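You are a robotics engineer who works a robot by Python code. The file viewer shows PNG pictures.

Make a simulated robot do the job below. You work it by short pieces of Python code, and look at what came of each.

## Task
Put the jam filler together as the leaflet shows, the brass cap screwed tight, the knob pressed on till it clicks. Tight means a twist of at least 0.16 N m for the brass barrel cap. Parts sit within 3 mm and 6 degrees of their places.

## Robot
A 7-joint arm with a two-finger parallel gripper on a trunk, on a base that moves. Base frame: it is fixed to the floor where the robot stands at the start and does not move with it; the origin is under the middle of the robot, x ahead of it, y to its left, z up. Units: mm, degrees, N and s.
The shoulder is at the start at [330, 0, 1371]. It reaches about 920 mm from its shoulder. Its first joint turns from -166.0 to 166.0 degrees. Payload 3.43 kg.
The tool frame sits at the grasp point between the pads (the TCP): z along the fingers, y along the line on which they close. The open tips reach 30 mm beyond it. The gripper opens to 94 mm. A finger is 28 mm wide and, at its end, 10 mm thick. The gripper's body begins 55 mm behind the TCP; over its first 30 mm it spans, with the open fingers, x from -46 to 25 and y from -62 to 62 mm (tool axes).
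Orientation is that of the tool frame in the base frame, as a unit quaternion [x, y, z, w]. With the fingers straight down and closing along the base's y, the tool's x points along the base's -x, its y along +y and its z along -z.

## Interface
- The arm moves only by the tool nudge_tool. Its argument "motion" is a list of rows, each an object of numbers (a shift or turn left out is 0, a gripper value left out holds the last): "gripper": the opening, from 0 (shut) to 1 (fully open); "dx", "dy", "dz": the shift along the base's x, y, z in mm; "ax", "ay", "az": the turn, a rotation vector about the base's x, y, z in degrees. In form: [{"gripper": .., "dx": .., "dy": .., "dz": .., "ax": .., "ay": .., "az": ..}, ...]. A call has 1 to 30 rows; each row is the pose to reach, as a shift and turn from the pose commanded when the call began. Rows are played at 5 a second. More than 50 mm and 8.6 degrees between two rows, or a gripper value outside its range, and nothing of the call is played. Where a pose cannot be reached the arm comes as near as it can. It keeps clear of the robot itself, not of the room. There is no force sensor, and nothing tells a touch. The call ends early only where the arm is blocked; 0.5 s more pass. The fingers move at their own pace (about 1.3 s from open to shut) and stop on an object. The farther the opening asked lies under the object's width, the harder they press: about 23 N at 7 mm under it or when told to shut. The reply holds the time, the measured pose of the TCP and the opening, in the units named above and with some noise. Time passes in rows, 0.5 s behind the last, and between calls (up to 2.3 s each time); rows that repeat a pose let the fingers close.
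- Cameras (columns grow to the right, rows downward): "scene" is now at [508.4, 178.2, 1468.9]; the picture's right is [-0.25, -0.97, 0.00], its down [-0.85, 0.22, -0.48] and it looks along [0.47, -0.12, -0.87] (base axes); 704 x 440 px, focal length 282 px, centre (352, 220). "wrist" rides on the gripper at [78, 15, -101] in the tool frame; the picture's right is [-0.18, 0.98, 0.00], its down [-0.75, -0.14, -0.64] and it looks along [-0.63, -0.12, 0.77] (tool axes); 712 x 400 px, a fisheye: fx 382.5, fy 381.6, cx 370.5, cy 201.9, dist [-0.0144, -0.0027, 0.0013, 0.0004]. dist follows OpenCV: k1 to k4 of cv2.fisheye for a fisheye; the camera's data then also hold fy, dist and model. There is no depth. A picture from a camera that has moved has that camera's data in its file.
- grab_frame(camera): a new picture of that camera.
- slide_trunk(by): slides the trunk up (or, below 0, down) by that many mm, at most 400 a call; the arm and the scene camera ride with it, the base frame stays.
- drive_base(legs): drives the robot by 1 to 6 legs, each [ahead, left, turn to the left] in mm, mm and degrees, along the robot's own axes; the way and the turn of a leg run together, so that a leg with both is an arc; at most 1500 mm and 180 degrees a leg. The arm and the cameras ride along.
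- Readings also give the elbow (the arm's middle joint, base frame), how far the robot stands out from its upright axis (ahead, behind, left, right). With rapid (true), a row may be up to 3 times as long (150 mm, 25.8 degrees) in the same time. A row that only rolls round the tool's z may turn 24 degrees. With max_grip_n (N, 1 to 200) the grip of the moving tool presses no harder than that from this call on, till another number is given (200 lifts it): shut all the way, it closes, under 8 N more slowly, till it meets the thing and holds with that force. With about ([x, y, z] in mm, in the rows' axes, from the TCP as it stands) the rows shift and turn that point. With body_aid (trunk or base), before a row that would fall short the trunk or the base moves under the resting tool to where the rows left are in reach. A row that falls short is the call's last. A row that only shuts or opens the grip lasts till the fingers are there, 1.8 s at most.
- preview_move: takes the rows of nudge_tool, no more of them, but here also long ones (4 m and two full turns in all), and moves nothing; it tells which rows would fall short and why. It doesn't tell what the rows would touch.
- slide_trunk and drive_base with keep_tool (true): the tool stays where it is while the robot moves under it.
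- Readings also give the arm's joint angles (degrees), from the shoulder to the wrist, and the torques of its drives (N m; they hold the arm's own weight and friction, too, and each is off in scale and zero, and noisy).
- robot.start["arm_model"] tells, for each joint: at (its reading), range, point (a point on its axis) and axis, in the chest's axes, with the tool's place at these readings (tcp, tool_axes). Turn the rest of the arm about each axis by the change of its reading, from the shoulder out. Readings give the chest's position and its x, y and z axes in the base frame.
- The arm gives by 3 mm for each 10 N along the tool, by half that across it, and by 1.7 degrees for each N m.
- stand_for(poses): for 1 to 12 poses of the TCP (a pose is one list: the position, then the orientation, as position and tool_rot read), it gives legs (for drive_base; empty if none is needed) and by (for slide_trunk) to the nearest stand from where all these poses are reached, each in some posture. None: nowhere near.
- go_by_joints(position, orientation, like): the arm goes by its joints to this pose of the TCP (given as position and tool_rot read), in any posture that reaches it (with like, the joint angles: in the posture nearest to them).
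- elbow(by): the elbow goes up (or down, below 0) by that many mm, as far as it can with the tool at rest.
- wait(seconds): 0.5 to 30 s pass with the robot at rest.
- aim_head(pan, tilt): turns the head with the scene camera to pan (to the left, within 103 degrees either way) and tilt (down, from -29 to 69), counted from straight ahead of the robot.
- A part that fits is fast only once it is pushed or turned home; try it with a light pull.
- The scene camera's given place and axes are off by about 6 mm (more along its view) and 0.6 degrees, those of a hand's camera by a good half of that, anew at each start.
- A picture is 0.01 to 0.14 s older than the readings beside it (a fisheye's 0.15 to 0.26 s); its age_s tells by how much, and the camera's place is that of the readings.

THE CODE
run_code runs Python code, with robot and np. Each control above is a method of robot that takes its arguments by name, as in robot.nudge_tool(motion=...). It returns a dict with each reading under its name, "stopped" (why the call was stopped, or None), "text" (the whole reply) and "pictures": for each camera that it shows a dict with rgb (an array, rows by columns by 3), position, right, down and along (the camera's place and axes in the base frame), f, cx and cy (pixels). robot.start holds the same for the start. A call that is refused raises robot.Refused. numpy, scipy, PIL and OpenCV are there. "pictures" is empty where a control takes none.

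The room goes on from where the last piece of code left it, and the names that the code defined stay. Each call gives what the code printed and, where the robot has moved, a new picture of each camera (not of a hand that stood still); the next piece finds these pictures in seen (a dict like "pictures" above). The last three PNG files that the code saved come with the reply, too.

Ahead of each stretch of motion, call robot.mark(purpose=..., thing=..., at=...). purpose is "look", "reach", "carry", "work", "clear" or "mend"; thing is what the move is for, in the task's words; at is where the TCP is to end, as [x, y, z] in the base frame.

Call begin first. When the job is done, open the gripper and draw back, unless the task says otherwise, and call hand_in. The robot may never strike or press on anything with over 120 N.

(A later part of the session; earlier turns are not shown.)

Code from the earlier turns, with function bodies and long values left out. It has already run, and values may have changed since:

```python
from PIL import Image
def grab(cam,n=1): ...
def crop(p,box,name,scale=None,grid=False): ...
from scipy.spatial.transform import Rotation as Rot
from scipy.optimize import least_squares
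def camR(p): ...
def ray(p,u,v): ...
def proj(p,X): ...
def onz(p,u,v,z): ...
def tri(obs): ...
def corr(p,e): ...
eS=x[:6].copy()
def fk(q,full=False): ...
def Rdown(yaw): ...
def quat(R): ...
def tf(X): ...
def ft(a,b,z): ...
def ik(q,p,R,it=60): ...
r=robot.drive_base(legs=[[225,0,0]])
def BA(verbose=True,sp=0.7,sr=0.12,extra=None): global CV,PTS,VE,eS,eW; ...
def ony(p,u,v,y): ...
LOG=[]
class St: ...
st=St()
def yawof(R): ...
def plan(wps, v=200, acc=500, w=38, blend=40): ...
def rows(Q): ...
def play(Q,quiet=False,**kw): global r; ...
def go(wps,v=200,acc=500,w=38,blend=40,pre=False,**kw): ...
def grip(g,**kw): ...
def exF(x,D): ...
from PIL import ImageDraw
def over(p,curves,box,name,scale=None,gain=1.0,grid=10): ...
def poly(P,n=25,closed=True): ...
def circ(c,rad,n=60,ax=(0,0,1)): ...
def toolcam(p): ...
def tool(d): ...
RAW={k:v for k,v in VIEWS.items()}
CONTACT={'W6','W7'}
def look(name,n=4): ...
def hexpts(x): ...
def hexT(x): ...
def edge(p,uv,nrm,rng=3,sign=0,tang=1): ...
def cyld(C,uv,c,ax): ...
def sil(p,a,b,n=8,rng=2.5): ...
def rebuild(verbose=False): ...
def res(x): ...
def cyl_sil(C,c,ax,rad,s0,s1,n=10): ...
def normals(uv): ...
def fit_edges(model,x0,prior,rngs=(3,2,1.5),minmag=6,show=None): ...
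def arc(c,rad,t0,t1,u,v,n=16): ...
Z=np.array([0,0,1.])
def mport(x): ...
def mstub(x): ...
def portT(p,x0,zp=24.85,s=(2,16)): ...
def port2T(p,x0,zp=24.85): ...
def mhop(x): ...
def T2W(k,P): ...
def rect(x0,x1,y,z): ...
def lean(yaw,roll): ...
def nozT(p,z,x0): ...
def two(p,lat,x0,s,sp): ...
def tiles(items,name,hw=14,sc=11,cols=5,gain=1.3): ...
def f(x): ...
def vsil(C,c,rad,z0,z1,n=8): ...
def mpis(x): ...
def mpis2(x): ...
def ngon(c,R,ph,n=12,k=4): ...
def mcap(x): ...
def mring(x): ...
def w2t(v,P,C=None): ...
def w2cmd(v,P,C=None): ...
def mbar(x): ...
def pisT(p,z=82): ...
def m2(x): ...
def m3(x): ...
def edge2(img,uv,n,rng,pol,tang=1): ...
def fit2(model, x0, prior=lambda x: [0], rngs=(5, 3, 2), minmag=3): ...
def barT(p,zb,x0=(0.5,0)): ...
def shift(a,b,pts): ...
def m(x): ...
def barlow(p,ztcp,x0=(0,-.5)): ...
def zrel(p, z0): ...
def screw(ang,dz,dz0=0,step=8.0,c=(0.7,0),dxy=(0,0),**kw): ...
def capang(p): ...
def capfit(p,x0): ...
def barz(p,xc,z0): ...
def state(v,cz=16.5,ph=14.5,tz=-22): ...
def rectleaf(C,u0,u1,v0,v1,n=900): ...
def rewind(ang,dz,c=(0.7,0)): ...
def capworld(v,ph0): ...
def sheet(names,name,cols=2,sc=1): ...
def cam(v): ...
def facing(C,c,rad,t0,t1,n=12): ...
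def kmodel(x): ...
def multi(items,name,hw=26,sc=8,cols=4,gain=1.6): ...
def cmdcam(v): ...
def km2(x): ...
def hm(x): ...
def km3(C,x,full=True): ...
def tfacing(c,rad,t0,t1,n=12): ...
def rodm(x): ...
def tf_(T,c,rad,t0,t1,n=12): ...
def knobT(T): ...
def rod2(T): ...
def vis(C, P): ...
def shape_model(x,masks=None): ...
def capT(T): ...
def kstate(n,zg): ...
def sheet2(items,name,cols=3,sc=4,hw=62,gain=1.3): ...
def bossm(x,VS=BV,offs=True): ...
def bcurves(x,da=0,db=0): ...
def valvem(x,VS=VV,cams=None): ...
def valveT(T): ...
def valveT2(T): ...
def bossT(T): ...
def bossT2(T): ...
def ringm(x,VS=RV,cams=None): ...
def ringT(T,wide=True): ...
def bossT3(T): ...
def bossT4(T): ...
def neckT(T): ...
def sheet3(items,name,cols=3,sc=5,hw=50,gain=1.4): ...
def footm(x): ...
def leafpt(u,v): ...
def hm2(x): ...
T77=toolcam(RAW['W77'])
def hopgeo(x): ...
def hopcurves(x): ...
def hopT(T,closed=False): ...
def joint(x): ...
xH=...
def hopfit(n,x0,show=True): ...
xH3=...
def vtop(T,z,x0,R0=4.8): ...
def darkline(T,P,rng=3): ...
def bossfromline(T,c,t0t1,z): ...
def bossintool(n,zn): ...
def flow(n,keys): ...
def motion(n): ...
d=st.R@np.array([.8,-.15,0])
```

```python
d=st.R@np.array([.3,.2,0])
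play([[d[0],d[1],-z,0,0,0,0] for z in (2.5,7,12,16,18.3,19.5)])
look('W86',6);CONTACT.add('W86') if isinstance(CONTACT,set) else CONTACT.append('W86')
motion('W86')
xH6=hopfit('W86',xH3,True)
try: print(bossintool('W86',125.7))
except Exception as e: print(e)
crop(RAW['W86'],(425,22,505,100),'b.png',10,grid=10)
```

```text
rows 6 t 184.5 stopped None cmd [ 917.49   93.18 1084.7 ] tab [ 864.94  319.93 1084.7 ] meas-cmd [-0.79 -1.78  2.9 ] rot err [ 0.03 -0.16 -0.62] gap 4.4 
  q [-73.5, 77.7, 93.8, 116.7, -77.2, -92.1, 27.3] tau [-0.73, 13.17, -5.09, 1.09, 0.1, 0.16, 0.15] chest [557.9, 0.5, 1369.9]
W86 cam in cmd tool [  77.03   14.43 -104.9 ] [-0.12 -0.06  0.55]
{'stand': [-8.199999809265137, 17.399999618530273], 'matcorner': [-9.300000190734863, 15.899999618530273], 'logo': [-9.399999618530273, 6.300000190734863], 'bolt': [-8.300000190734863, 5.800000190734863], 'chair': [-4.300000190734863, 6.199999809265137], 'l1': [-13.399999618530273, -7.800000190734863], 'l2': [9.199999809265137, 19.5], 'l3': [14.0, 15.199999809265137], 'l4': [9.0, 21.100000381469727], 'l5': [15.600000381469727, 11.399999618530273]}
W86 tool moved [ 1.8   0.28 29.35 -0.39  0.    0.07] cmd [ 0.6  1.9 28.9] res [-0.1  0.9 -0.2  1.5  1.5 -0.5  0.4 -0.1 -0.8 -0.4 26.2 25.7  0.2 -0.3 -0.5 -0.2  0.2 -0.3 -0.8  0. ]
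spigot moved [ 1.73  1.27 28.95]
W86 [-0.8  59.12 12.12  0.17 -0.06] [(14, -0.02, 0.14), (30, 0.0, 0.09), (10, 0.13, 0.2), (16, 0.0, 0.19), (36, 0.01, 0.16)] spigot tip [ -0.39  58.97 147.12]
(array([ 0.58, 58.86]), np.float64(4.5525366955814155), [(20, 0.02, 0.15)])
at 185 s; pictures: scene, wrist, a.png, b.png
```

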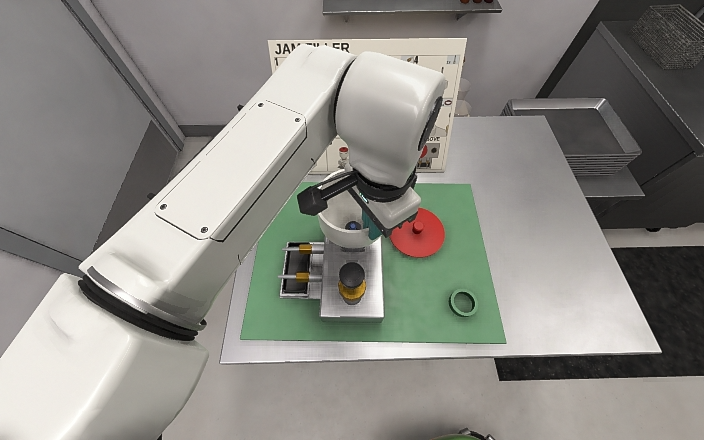

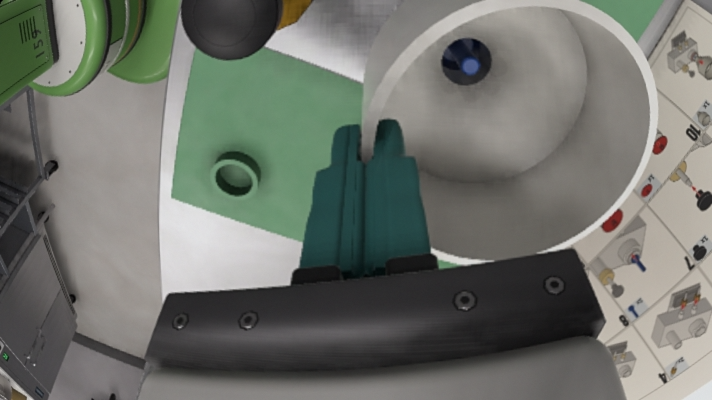

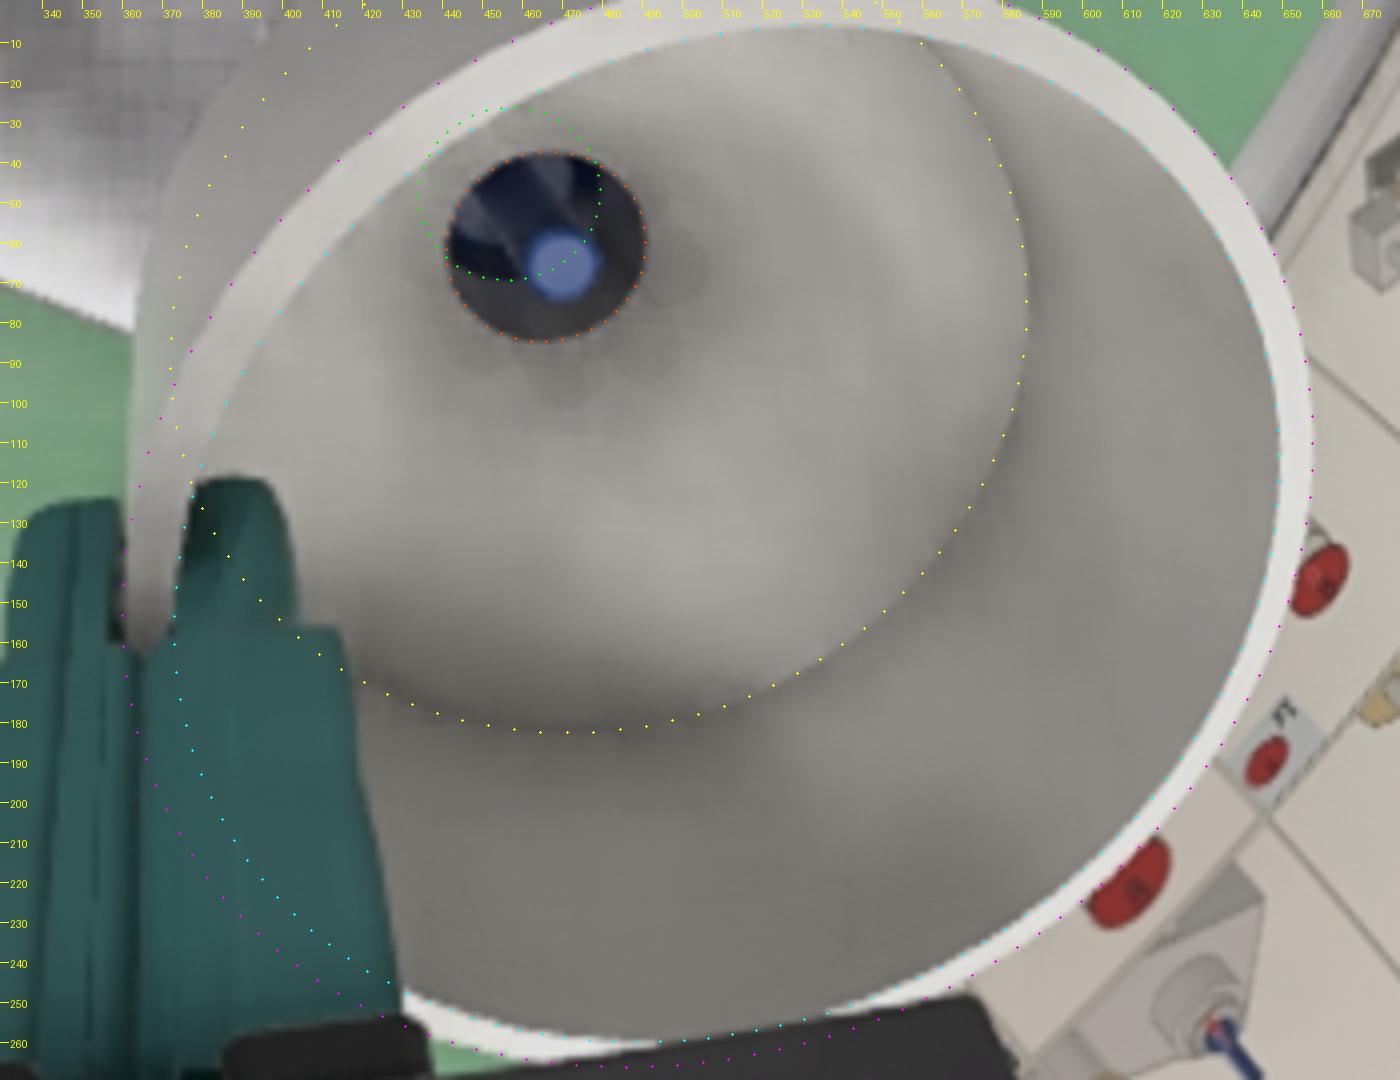

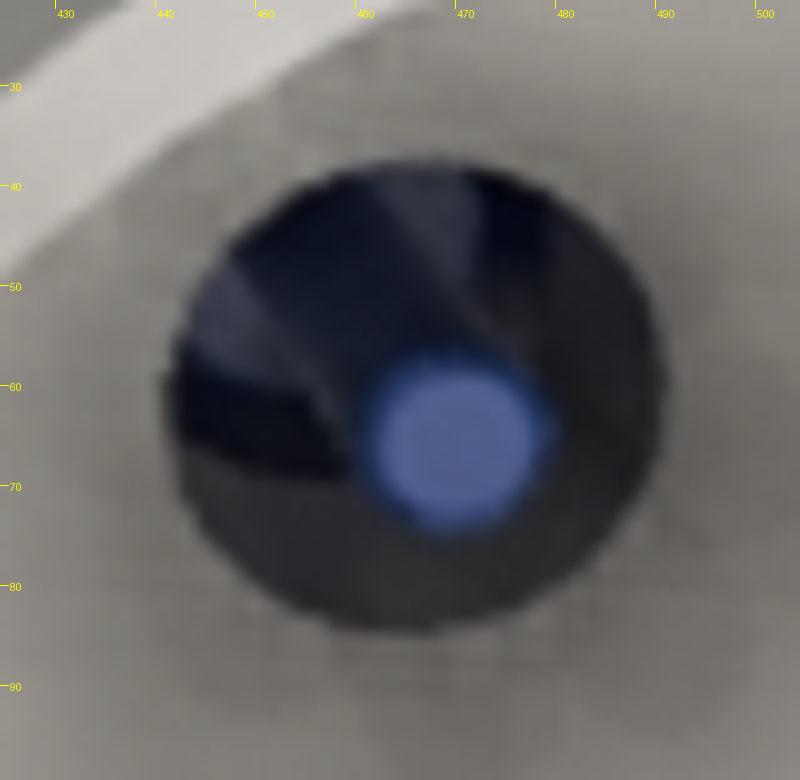

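```python
lc=ft(954.6,205,880)
def sheet4(items,name,cols=2,sc=3,hw=125,gain=1.5):
    T=[]
    for v,c in items:
        C=cam(v);u,w=proj(C,c).round().astype(int);rgb=(255*(C['rgb']/255.)**(1/gain)).astype(np.uint8)
        crop(rgb,(u-hw,w-hw,u+hw,w+hw),'/tmp/t.bmp',sc,grid=20);im=Image.open('/tmp/t.bmp').copy();ImageDraw.Draw(im).text((200,20),v,fill=(255,255,255));T.append(im)
    w=2*hw*sc+4;o=Image.new('RGB',(w*min(cols,len(T)),w*((len(T)-1)//cols+1)))
    for i,t in enumerate(T):o.paste(t,(w*(i%cols),w*(i//cols)))
    o.save(name)
sheet4([(v,lc) for v in ('W68','W73','W38','W19')],'a.png')
```

```text
at 185 s; pictures: a.png
```

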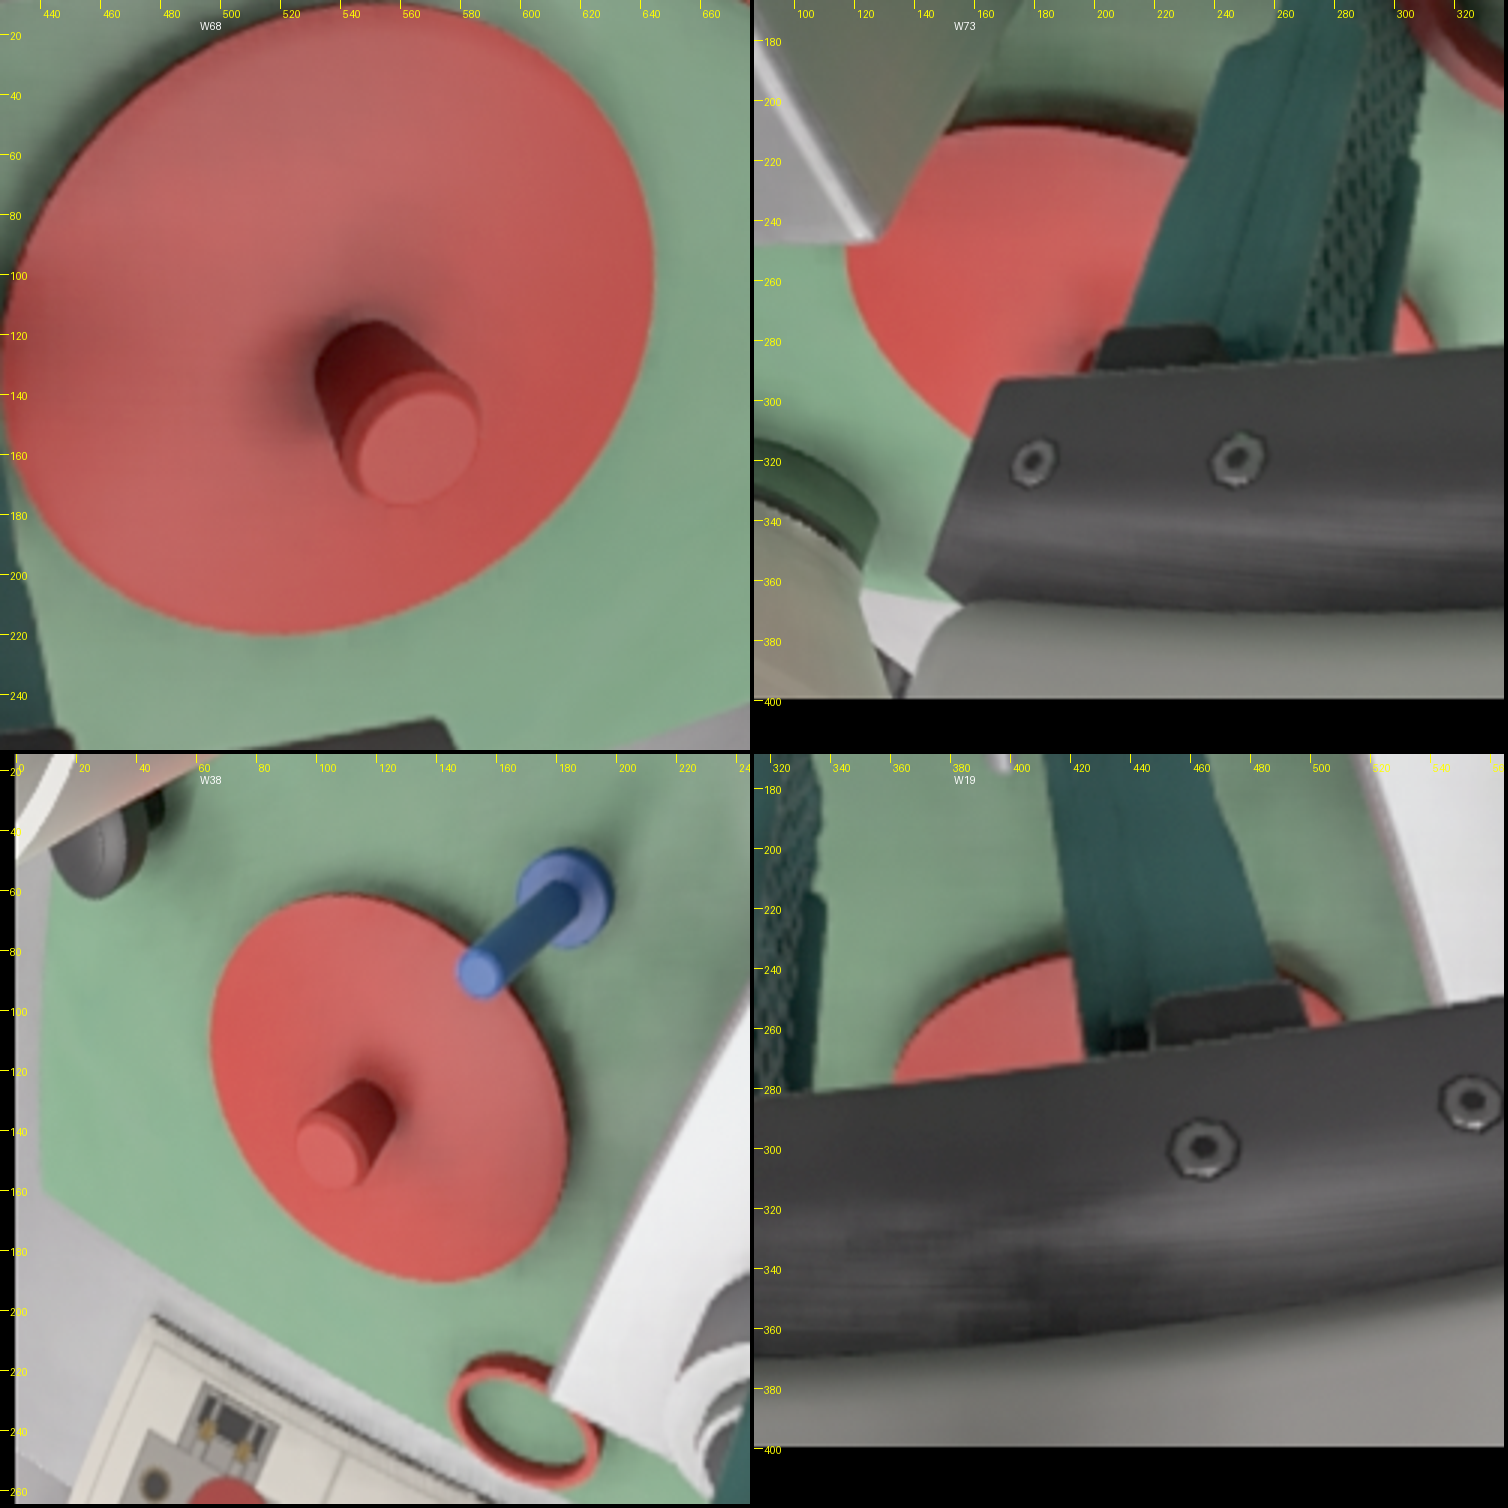

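```python
LV=['W68','W38','W29','W69','W73','W58']
def lidm(x):
    a,b,ze,Re,zb,rk,zt,rt=x[:8];out=[]
    for i,v in enumerate(LV):
        C=cam(v);c=lambda z:ft(a+x[8+2*i],b+x[9+2*i],z)
        G=[0,1,0];Rr=[1,0,0]
        if v in('W68','W38','W29'):
            rg={'W68':(0,355),'W38':(20,330),'W29':(-100,40)}[v]
            out+=[(C,facing(C,c(ze),Re,*rg,40),c(ze),-1,[1,-.3,0]),(C,facing(C,c(zb),rk,-70,70,12),c(zb),1,Rr)]
            out+=[(C,P,c(zb),1,Rr) for P in cyl_sil(C,c(0),Z,rk,zb+2,zb+14,6)]
            if v=='W68': out+=[(C,facing(C,c(zt),rt,-80,80,12),c(zt),-1,G)]
        elif v=='W69': out+=[(C,facing(C,c(ze),Re,-170,-10,24),c(ze),-1,[1,-.3,0]),(C,facing(C,c(zb),rk,-70,70,12),c(zb),1,Rr)]
        elif v=='W73': out+=[(C,facing(C,c(ze),Re,-15,15,10),c(ze),-1,[1,-.3,0]),(C,facing(C,c(ze),Re,55,100,10),c(ze),-1,[1,-.3,0])]
        else: out+=[(C,facing(C,c(ze),Re,100,260,20),c(ze),-1,[1,-.3,0])]
    return out
xl,rr=fit2(lidm,np.r_[954.6,205,876,62.5,881,11,903,9.5,np.zeros(12)],prior=lambda x:x[8:]/.6,rngs=(7,5,3,2,1.5));print(xl,rr)
multi([(cam(v),[circ(ft(xl[0]+xl[8+2*i],xl[1]+xl[9+2*i],z),q,n) for z,q,n in((xl[2],xl[3],120),(xl[4],xl[5],30),(xl[6],xl[7],30),(866.6,57,100))],lc) for i,v in enumerate(LV)],'a.png',hw=125,sc=2,cols=3,gain=1.4)
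```

```text
[953.12 204.9  876.27  64.79 879.69  10.96 902.89  10.63  -0.     0.47  -2.52  -4.17   0.02   1.62   1.29  -0.25  -1.54  -1.25   2.64   0.63] [(40, 0.09, 0.28), (12, 0.26, 0.57), (4, -0.3, 0.72), (4, -0.31, 0.59), (12, -0.05, 0.18), (40, -0.15, 0.21), (12, -0.2, 0.46), (6, -0.39, 0.66), (6, -0.4, 0.7), (19, 0.04, 0.25), (12, -0.12, 0.51), (6, -0.22, 0.6), (6, -0.04, 0.42), (22, -0.01, 0.32), (12, 0.1, 0.41), (5, -0.02, 0.16), (3, -0.18, 0.18), (8, 0.04, 0.15)]
at 185 s; pictures: a.png
```

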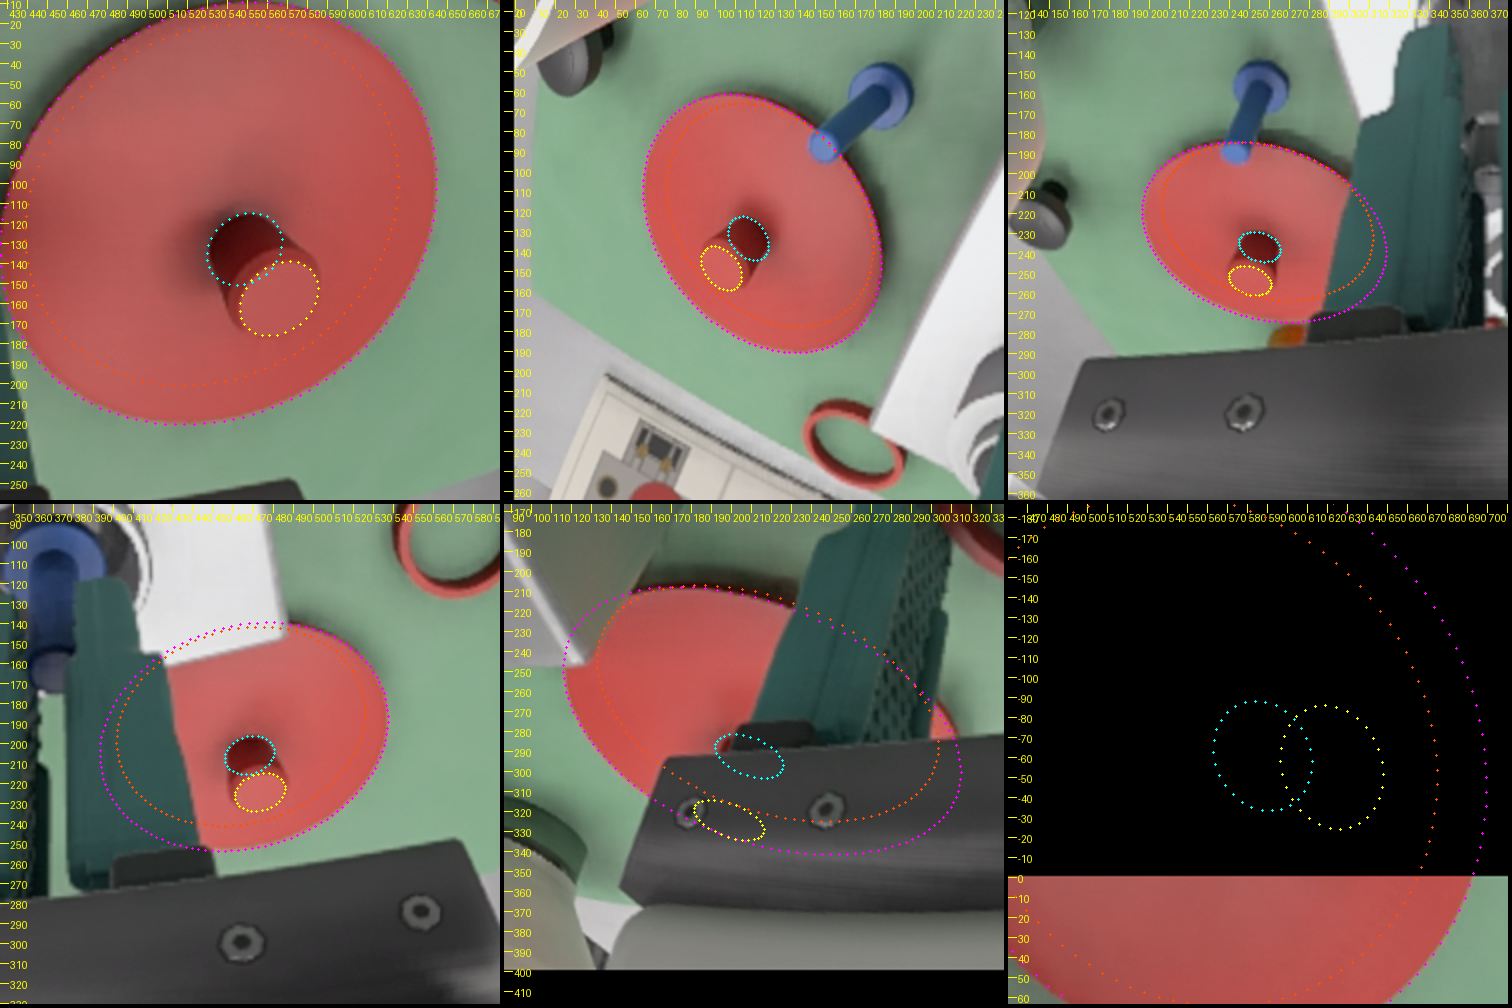

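```python
p0=st.p.copy()
robot.mark(purpose='clear',thing='hopper',at=list(p0+[0,0,45]))
play([[0,0,2.2,0,0,0,24/94],[0,0,2.8,0,0,0,24/94],[0,0,3.2,0,0,0,24/94],[0,0,4,0,0,0,24/94]])
look('W87',6)
T=toolcam(RAW['W87'])
xH7,rr=fit2(hopT(T77 if False else T),xH6,prior=lambda x:(x[5:]-xH[5:])/.01,rngs=(8,5,3,2,1.5));print(xH7[:5],rr)
c,ax,u,v=hopgeo(xH7);HRIM=st.p+st.R@c;print('rim centre (cmd frame)',HRIM,tf(HRIM))
over(T,hopcurves(xH7),(330,0,680,270),'a.png',4,gain=1.2)
print(robot.start['arm_model']);print({k:v for k,v in r.items() if k not in('pictures','text')})
```

```text
rows 4 t 185.4 stopped None cmd [ 917.49   93.18 1088.7 ] tab [ 864.94  319.93 1088.7 ] meas-cmd [-0.49 -0.48 -2.4 ] rot err [ 0.12 -0.23 -0.46] gap 24.0 
  q [-73.6, 77.7, 93.7, 116.6, -77.2, -92.1, 27.4] tau [-0.04, 14.17, -7.25, 2.01, -0.64, 0.07, -0.06] chest [558.3, 0.6, 1369.6]
W87 cam in cmd tool [  77.96   15.09 -100.2 ] [-0.13  0.    0.53]
[-1.11 58.89 11.74  0.19 -0.12] [(14, -0.01, 0.17), (30, 0.02, 0.13), (10, 0.14, 0.13), (16, -0.04, 0.17), (36, -0.0, 0.14), (0, 0, 0)]
rim centre (cmd frame) [ 973.21  112.27 1076.96] [ 914.1   352.37 1076.96]
{'at': [-90.49, 82.46, 67.62, 82.82, -79.06, -110.97, 11.19], 'range': [[-164.0, 164.0], [-66.0, 124.0], [-147.0, 147.0], [2.0, 147.0], [-164.0, 164.0], [-115.0, 115.0], [-172.0, 172.0]], 'point': [[-0.2, -0.2, 100.3], [-0.2, -0.2, 0.3], [-1.1, 110.1, -14.3], [31.4, 369.7, -34.2], [123.1, 425.4, -3.1], [340.6, 402.6, 77.0], [340.6, 402.6, 7.0]], 'axis': [[0.0001, 0.0002, -1.0], [1.0, 0.0085, 0.0001], [-0.0084, 0.9913, -0.131], [0.3818, -0.1179, -0.9167], [0.9159, 0.1812, 0.3582], [0.1941, -0.981, 0.0], [0.0003, 0.0001, -1.0]], 'slides': [False, False, False, False, False, False, False], 'tcp': [340.6, 402.6, -128.0], 'tool_axes': [[-1.0, 0.0, -0.0003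], [0.0, 1.0, 0.0001], [0.0003, 0.0001, -1.0]]}
{'stopped': None, 't': 185.4, 'position': [917.0, 92.7, 1086.3], 'tool_rot': [0.577, 0.817, 0.002, 0.001], 'finger_gap': 24.0, 'joint angles': [-73.6, 77.7, 93.7, 116.6, -77.2, -92.1, 27.4], 'joint torques': [-0.04, 14.17, -7.25, 2.01, -0.64, 0.07, -0.06], 'elbow': [697.0, 336.4, 1289.1], "joints allow a turn about the tool's z of": [60.0, -200.0], 'trunk travel left (down, up)': [-566.0, 44.0], 'robot x, y, heading': [227.6, 5.0, -0.0], 'stands out': [780.0, 450.0, 415.0, 290.0], 'chest position': [558.3, 0.6, 1369.6], 'chest axes': [[1.0, 0.0016, -0.0002], [-0.0016, 1.0, -0.0001], [0.0002, 0.0001, 1.0]], 'head pan, tilt': [-14.5, 61.0]}
at 185 s; pictures: scene, wrist, a.png
```

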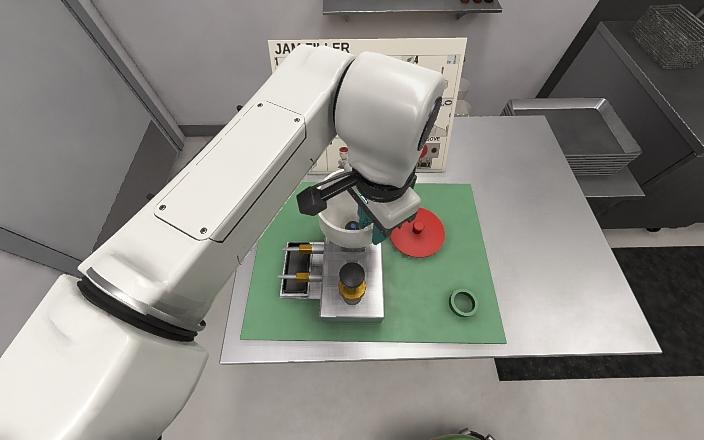

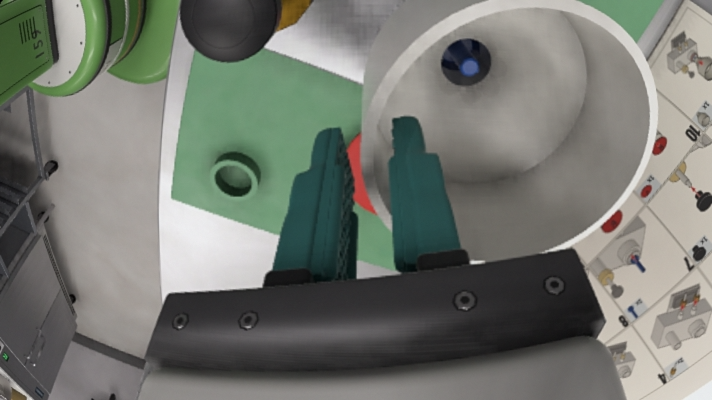

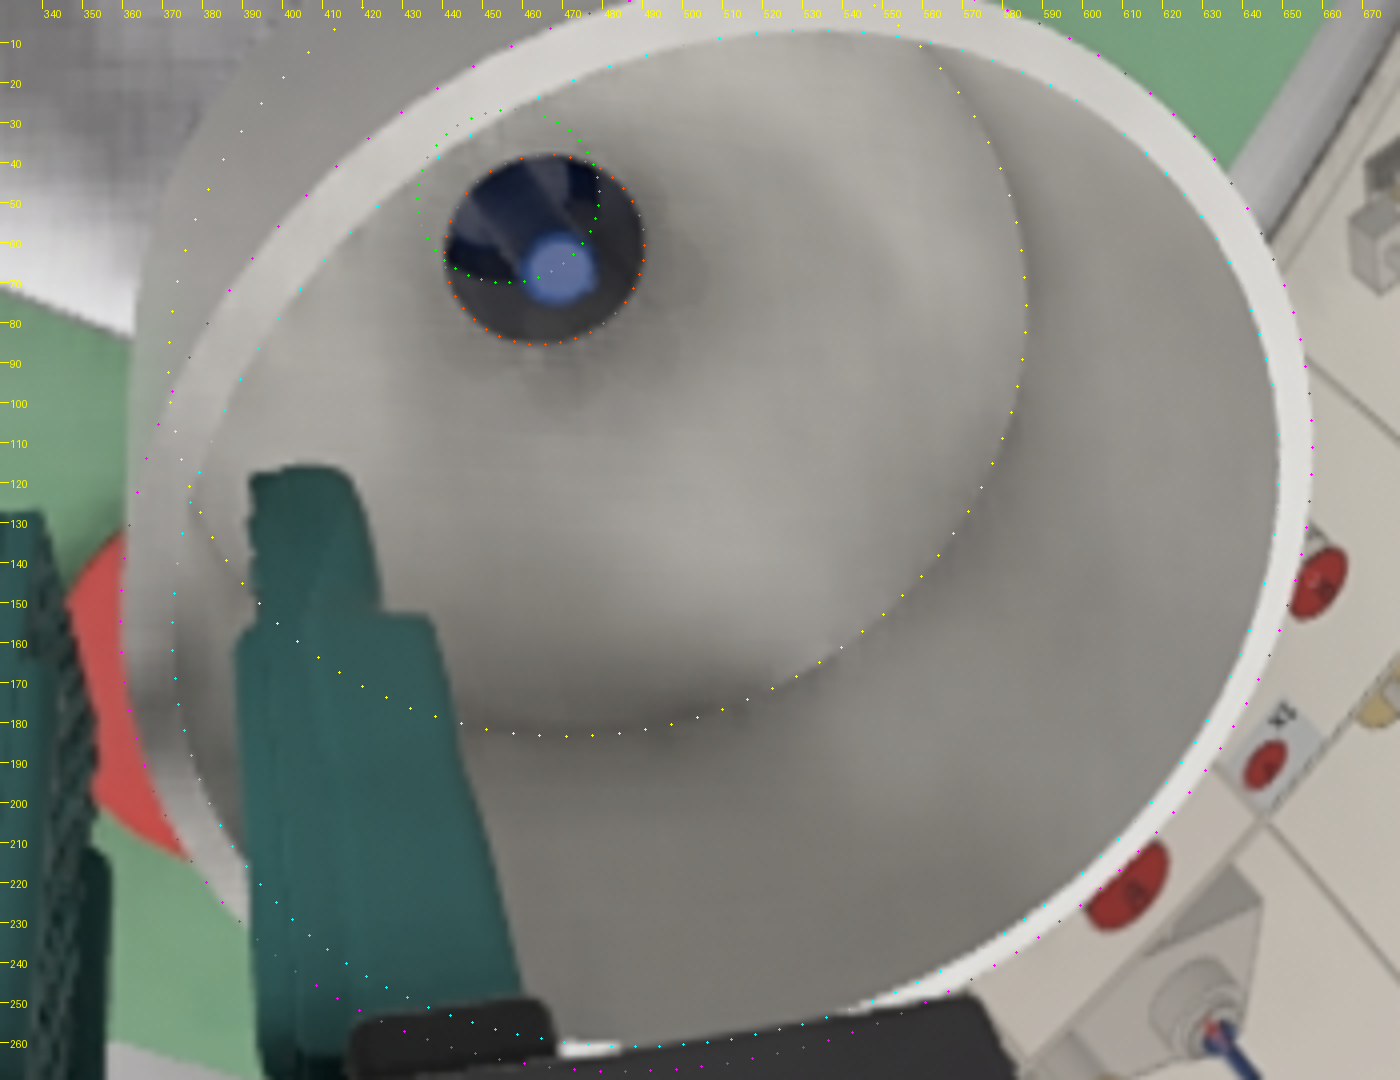

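```python
for l in LOG:
    p=l['cmd']
    if p[2]<945 and p[1]<60: print(p,round(yawof(l['R'])),l['r']['elbow'],l['r']['joint angles'])
YL=-20
lp=ft(953.2,205.2,917.5)-Rdown(YL)@np.array([-.5,0,0]);print(lp)
def clear(w,e):
    L_=w+(e-w)*np.linspace(0,1,50)[:,None];rim=circ(np.r_[HRIM[:2],1076],62.4,90)
    return np.linalg.norm(L_[:,None]-rim[None],axis=2).min(),np.linalg.norm(L_-np.array([856,143.5,1061]),axis=1).min()
w=lp+[0,0,205];S_=np.array([558,0,1371.]);
Lu=np.linalg.norm(np.array(r['elbow'])-S_);Lf=np.linalg.norm(np.array(r['elbow'])-(np.array(r['position'])+[0,0,205]));print(Lu,Lf)
dv=w-S_;dd=np.linalg.norm(dv);dv/=dd;a_=(Lu**2-Lf**2+dd**2)/(2*dd);h_=np.sqrt(Lu**2-a_**2);e1=np.cross(Z,dv);e1/=np.linalg.norm(e1);e2=np.cross(dv,e1)
for ang in (-30,-20,-10,0,10,20,30):
    e=S_+dv*a_+h_*(np.cos(np.radians(ang))*e1+np.sin(np.radians(ang))*e2);print(ang,e.round(),np.round(clear(w,e)))
wps=[(np.r_[st.p[:2],1135],None,30/94),(np.r_[lp[:2],1118],YL,44/94),(lp+[0,0,0],YL,40/94)]
Q=plan(wps,170,400,38,[14,40]);print(np.array([np.r_[tf(st.p+q[:3]),q[5],q[6]*94] for q in Q]).round(1))
print(robot.preview_move(motion=rows(Q)))
```

```text
[ 999.31 -169.82  906.  ] -22 [853.0, 119.0, 1184.0] [-28.3, 59.8, 96.1, 82.2, -60.5, -81.0, -36.0]
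[ 999.31 -169.82  906.  ] -22 [856.4, 119.5, 1179.5] [-28.4, 59.8, 96.1, 82.3, -60.5, -81.0, -36.0]
[828.39  41.86 902.65] -35 [632.6, 308.4, 1176.9] [-81.7, 61.1, 117.9, 115.8, -57.5, -80.0, -7.7]
[828.39  41.86 902.65] -35 [632.6, 308.4, 1176.9] [-81.8, 61.1, 118.0, 115.8, -57.5, -80.0, -7.7]
[1066.55  -79.76  940.  ] 6 [847.2, 162.4, 1200.0] [-35.8, 62.9, 90.8, 76.8, -63.5, -83.2, -48.9]
[1069.28  -80.4   902.  ] 7 [844.9, 148.4, 1182.7] [-34.5, 59.9, 91.2, 71.8, -61.4, -79.8, -46.3]
[1069.28  -80.4   902.  ] 7 [844.9, 148.4, 1182.7] [-34.5, 59.8, 91.1, 71.8, -61.3, -79.9, -46.5]
[ 900.6  -137.68  913.  ] -78 [828.5, 177.6, 1186.8] [-39.2, 62.3, 108.0, 103.8, -58.5, -81.3, 6.6]
[ 900.6  -137.68  913.  ] -78 [830.9, 178.5, 1187.6] [-39.2, 62.3, 108.0, 103.8, -58.6, -81.3, 6.6]
[899.31  13.68 938.6 ] -112 [740.9, 291.6, 1223.8] [-63.8, 68.6, 111.6, 111.3, -61.9, -79.4, 58.3]
[899.31  13.68 938.6 ] -112 [740.9, 291.6, 1223.8] [-63.8, 68.6, 111.5, 111.3, -62.0, -79.5, 58.3]
[1096.21   11.74  914.  ] -100 [840.2, 192.2, 1215.0] [-40.8, 66.3, 97.2, 66.6, -70.7, -74.7, 70.4]
[1096.85   11.93  903.  ] -100 [835.8, 191.0, 1212.1] [-40.3, 65.5, 97.3, 65.1, -69.9, -73.8, 71.0]
[973.75 -39.83 917.5 ]
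373.0865449195401 328.32077302540574
-30 [ 750.  201. 1122.] [62. 72.]
-20 [ 772.  217. 1156.] [66. 86.]
-10 [ 795.  226. 1193.] [ 72. 107.]
0 [ 818.  228. 1230.] [ 79. 130.]
10 [ 839.  222. 1268.] [ 86. 153.]
20 [ 860.  209. 1304.] [ 91. 173.]
30 [ 878.  188. 1338.] [ 96. 191.]
[[ 864.9  319.9 1096.     0.    24.9]
 [ 864.9  319.9 1117.7    0.    27.8]
 [ 873.4  308.9 1133.4    4.8   31.3]
 [ 886.1  292.3 1130.9   12.1   33.4]
 [ 898.8  275.7 1128.4   19.3   35.4]
 [ 911.5  259.1 1126.    26.5   37.4]
 [ 924.2  242.5 1123.5   33.8   39.5]
 [ 936.9  225.9 1121.1   41.    41.5]
 [ 949.3  209.7 1107.2   48.1   43.2]
 [ 952.7  205.2 1075.7   50.    43.2]
 [ 952.7  205.2 1043.3   50.    42.5]
 [ 952.7  205.2 1010.9   50.    41.9]
 [ 952.7  205.2  978.5   50.    41.2]
 [ 952.7  205.2  946.5   50.    40.6]
 [ 952.7  205.2  924.8   50.    40.1]
 [ 952.7  205.2  917.5   50.    40. ]]
{'stopped': None, 'text': 'every row is in reach', 'every row is in reach': '', 'pictures': {}}
at 185 s; pictures: scene, wrist
```

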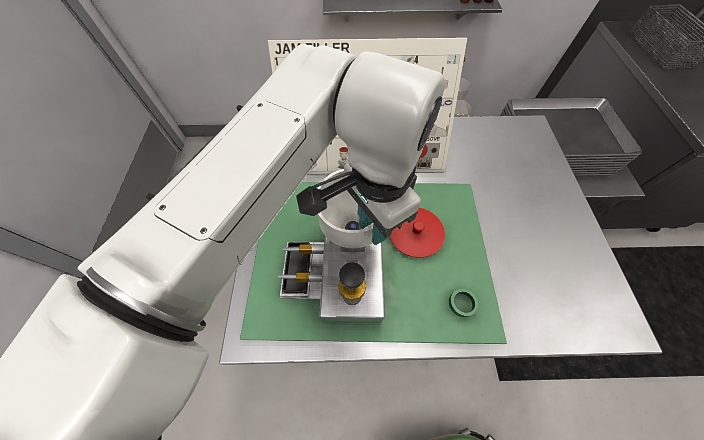

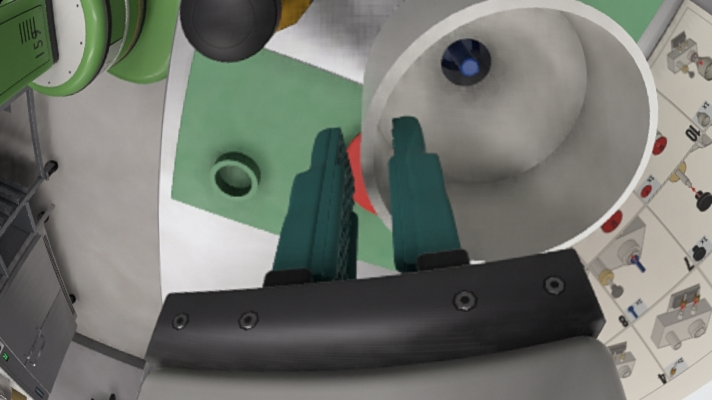

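```python
AM=robot.start['arm_model'];PT=np.array(AM['point']);AX=np.array(AM['axis']);AX/=np.linalg.norm(AX,axis=1)[:,None];Q0=np.array(AM['at'])
# point where axis 5 meets axis 6
s_=np.linalg.lstsq(np.c_[AX[4],-AX[5]],PT[5]-PT[4],rcond=None)[0];W5=PT[4]+s_[0]*AX[4];print(W5,s_)
def FK(q,chest=np.array([558.3,.6,1370.])):
    R=np.eye(3);t=np.zeros(3);F=[]
    for i in range(7):
        Ri=Rot.from_rotvec(AX[i]*np.radians(q[i]-Q0[i])).as_matrix();t=t+R@(PT[i]-Ri@PT[i]);R=R@Ri;F.append((R.copy(),t+chest))
    f=lambda i,p:F[i][0]@p+F[i][1]
    return dict(elbow=f(3,PT[3]),p4=f(4,PT[4]),w5=f(4,W5),w6=f(5,PT[5]),tcp=f(6,np.array(AM['tcp'])),R=F[6][0]@np.array(AM['tool_axes']).T,ax5=F[4][0]@AX[4],ax6=F[4][0]@AX[5],F=F)
k=FK(r['joint angles']);print(k['tcp'],k['elbow'],r['elbow'],k['p4'],k['w5'],k['w6'])
def IK(p,R,q0,ez):
    def res(q):
        k=FK(q);return np.r_[k['tcp']-p,100*Rot.from_matrix(k['R']@R.T).as_rotvec(),(k['elbow'][2]-ez)*.3]
    return least_squares(res,q0).x
rim=circ(np.r_[HRIM[:2],1076],62.4,120)
for zt in (917.5,):
  for ez in (1170,1185,1200,1215,1240,1270,1300):
    q=IK(np.r_[lp[:2],zt],Rdown(YL),np.array([-45,63,103,95,-62,-80,-25.]),ez);k=FK(q)
    L_=k['p4']+(k['w5']+k['ax5']*20-k['p4'])*np.linspace(0,1,60)[:,None];Dm=np.linalg.norm(L_[:,None]-rim[None],axis=2);i,j=np.unravel_index(Dm.argmin(),Dm.shape)
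    print(ez,q.round(),k['elbow'].round(),'w5',k['w5'].round(),'min',Dm.min().round(),'at',(L_[i]-rim[j]).round(),i,'knob',np.linalg.norm(L_-[856,143.5,1061],axis=1).min().round())
Sn=grab('scene',4);CSn=corr(Sn,eS);k=FK(r['joint angles'])
cv=[np.linspace(k['p4'],k['w5'],30),np.linspace(k['w5'],k['w6'],10)]
for s in (0,60,120,180,224): cv.append(circ(k['p4']+k['ax5']*s,40,40,k['ax5']))
over(CSn,cv,(0,0,480,440),'a.png',3,grid=50)
```

```text
[328.05 465.95  77.05] [223.77 -64.58]
[ 917.89   91.73 1088.35] [ 696.24  337.02 1288.93] [697.0, 336.4, 1289.1] [ 798.22  291.6  1284.89] [ 961.34  138.67 1293.59] [ 917.18   91.55 1293.35]
1170 [-52.  58.  99.  96. -57. -85. -28.] [ 779.  224. 1170.] w5 [1022.    4. 1123.] min 52.0 at [-0. -4. 51.] 40 knob 84.0
1185 [-51.  61. 102.  96. -60. -82. -30.] [ 789.  227. 1185.] w5 [1023.    2. 1123.] min 54.0 at [ 2. -8. 54.] 41 knob 97.0
1200 [-50.  64. 104.  95. -62. -79. -31.] [ 798.  230. 1200.] w5 [1024.    1. 1123.] min 57.0 at [  1. -10.  57.] 41 knob 109.0
1215 [-49.  67. 107.  95. -65. -76. -33.] [ 807.  230. 1215.] w5 [1025.   -1. 1123.] min 60.0 at [  3. -15.  58.] 42 knob 120.0
1240 [-47.  72. 111.  95. -69. -71. -35.] [ 822.  229. 1240.] w5 [1027.   -3. 1123.] min 65.0 at [  6. -21.  61.] 43 knob 139.0
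1270 [-44.  77. 117.  94. -73. -65. -37.] [ 839.  224. 1270.] w5 [1028.   -5. 1123.] min 71.0 at [ 12. -27.  64.] 44 knob 161.0
1300 [-40.  82. 122.  94. -78. -59. -39.] [ 856.  213. 1300.] w5 [1029.   -7. 1123.] min 76.0 at [ 16. -37.  64.] 46 knob 181.0
at 185 s; pictures: a.png
```

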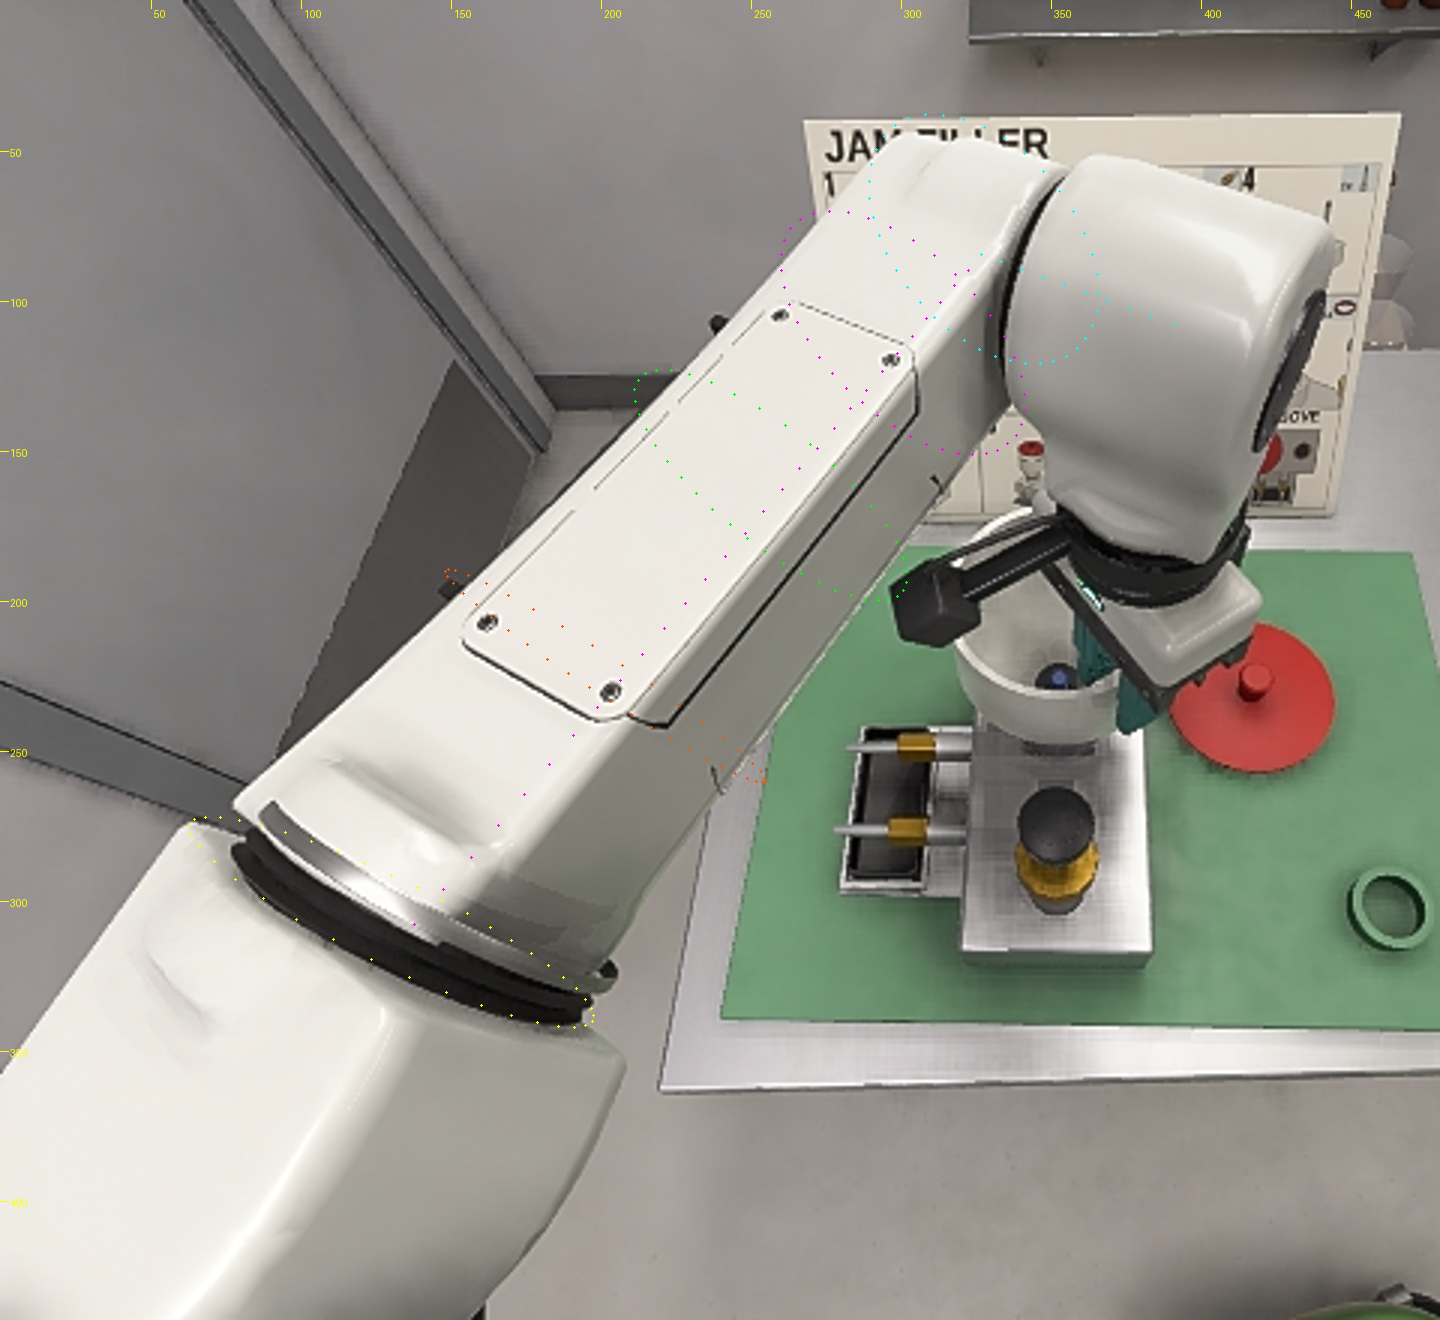

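```python
def armclear(q,dz=0):
    k=FK(q,np.array(r['chest position']))
    if dz: k=FK(IK(k['tcp']+[0,0,dz],k['R'],np.array(q),k['elbow'][2]+dz*.55),np.array(r['chest position']))
    L_=k['p4']+(k['w5']+k['ax5']*20-k['p4'])*np.linspace(0,1,60)[:,None];return np.linalg.norm(L_[:,None]-rim[None],axis=2).min().round(1),k['elbow'].round()
lp=ft(953.2,205.2,921.5)-Rdown(YL)@np.array([-.5,0,0])
robot.mark(purpose='reach',thing='red lid',at=list(lp))
wps=[(np.r_[st.p[:2],1135],None,30/94),(np.r_[lp[:2],1118],YL,44/94),(lp+[0,0,26],YL,40/94)]
go(wps,v=170,acc=400,blend=[14,40])
print(armclear(r['joint angles']),armclear(r['joint angles'],-26))
look('W88',6)
```

```text
rows 15 t 188.9 stopped None cmd [973.75 -39.83 947.5 ] tab [952.7  205.25 947.5 ] meas-cmd [-1.45  1.03  0.1 ] rot err [ 0.25  0.07 -0.15] gap 40.7 
  q [-50.9, 64.2, 100.6, 98.8, -62.7, -84.7, -31.5] tau [-0.06, 16.24, -6.76, 4.02, -0.81, 0.02, 0.1] chest [556.6, -0.1, 1368.2]
(np.float64(81.8), array([ 794.,  233., 1201.])) (np.float64(56.0), array([ 787.,  227., 1185.]))
W88 cam in cmd tool [  78.55   16.56 -101.1 ] [-0.25  0.21  0.16]
at 189 s; pictures: scene, wrist
```

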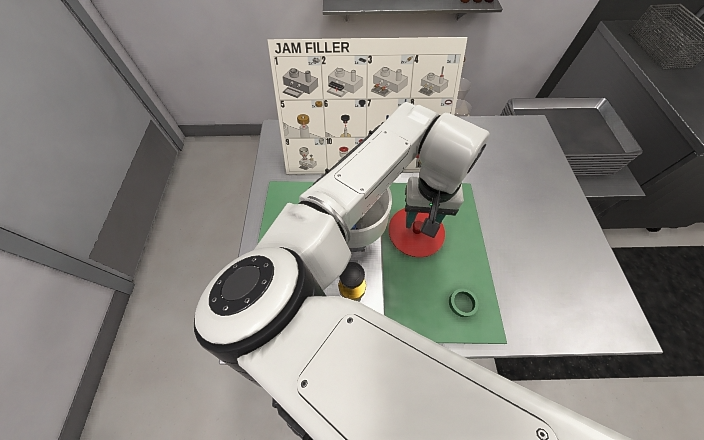

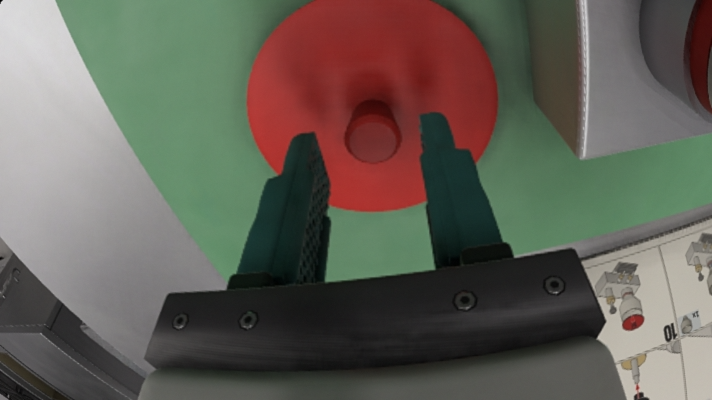

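```python
Sn2=grab('scene',4);CS2=corr(Sn2,eS);k2=FK(r['joint angles'],np.array(r['chest position']))
def box(k,s,wy,wz):
    e6=k['ax6'];e3=np.cross(k['ax5'],e6);c=k['p4']+k['ax5']*s
    V=[c+a*wy*e6+b*wz*e3 for a,b in((1,1),(1,-1),(-1,-1),(-1,1),(1,1))];return np.vstack([np.linspace(V[i],V[i+1],14) for i in range(4)])
print(k2['ax6'],np.cross(k2['ax5'],k2['ax6']))
over(CS2,[box(k2,s,22,33) for s in(40,100,160,224)]+[circ(k2['w5'],36,50,k2['ax6'])],(290,85,500,260),'a.png',7,grid=50)
over(CSn,[box(k,s,22,33) for s in(40,100,160,224)]+[circ(k['w5'],36,50,k['ax6'])],(80,30,450,330),'b.png',4,grid=50)
T=toolcam(RAW['W88'])
def lidT(T,rg):
    def m(x):
        c,ax,u,v=hopgeo(x);return [(T,arc(c,x[5],a,b,u,v,n),c,-1,[1,-.6,0]) for a,b,n in rg]+[(T,arc(c-ax*26.6,10.6,-60,60,u,v,10),c-ax*26.6,-1,[0,1,0])][:0]
    return m
xL,rr=fit2(lidT(T,[(40,125,20),(-125,-40,20),(170,200,8)]),[0,0,71,0,0,64.8],prior=lambda x:[(x[5]-64.8)/.01,x[3]/.1,x[4]/.1],rngs=(6,4,2,1.5));print(xL,rr)
crop(RAW['W88'],(320,85,425,180),'c.png',9,grid=10)
```

```text
[-0.78 -0.62 -0.  ] [-0.06  0.08 -1.  ]
[-3.59 -0.32 70.55 -0.   -0.06 64.8 ] [(20, -0.01, 0.11), (17, 0.0, 0.11), (8, -0.0, 0.11)]
at 189 s; pictures: a.png, b.png, c.png
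```

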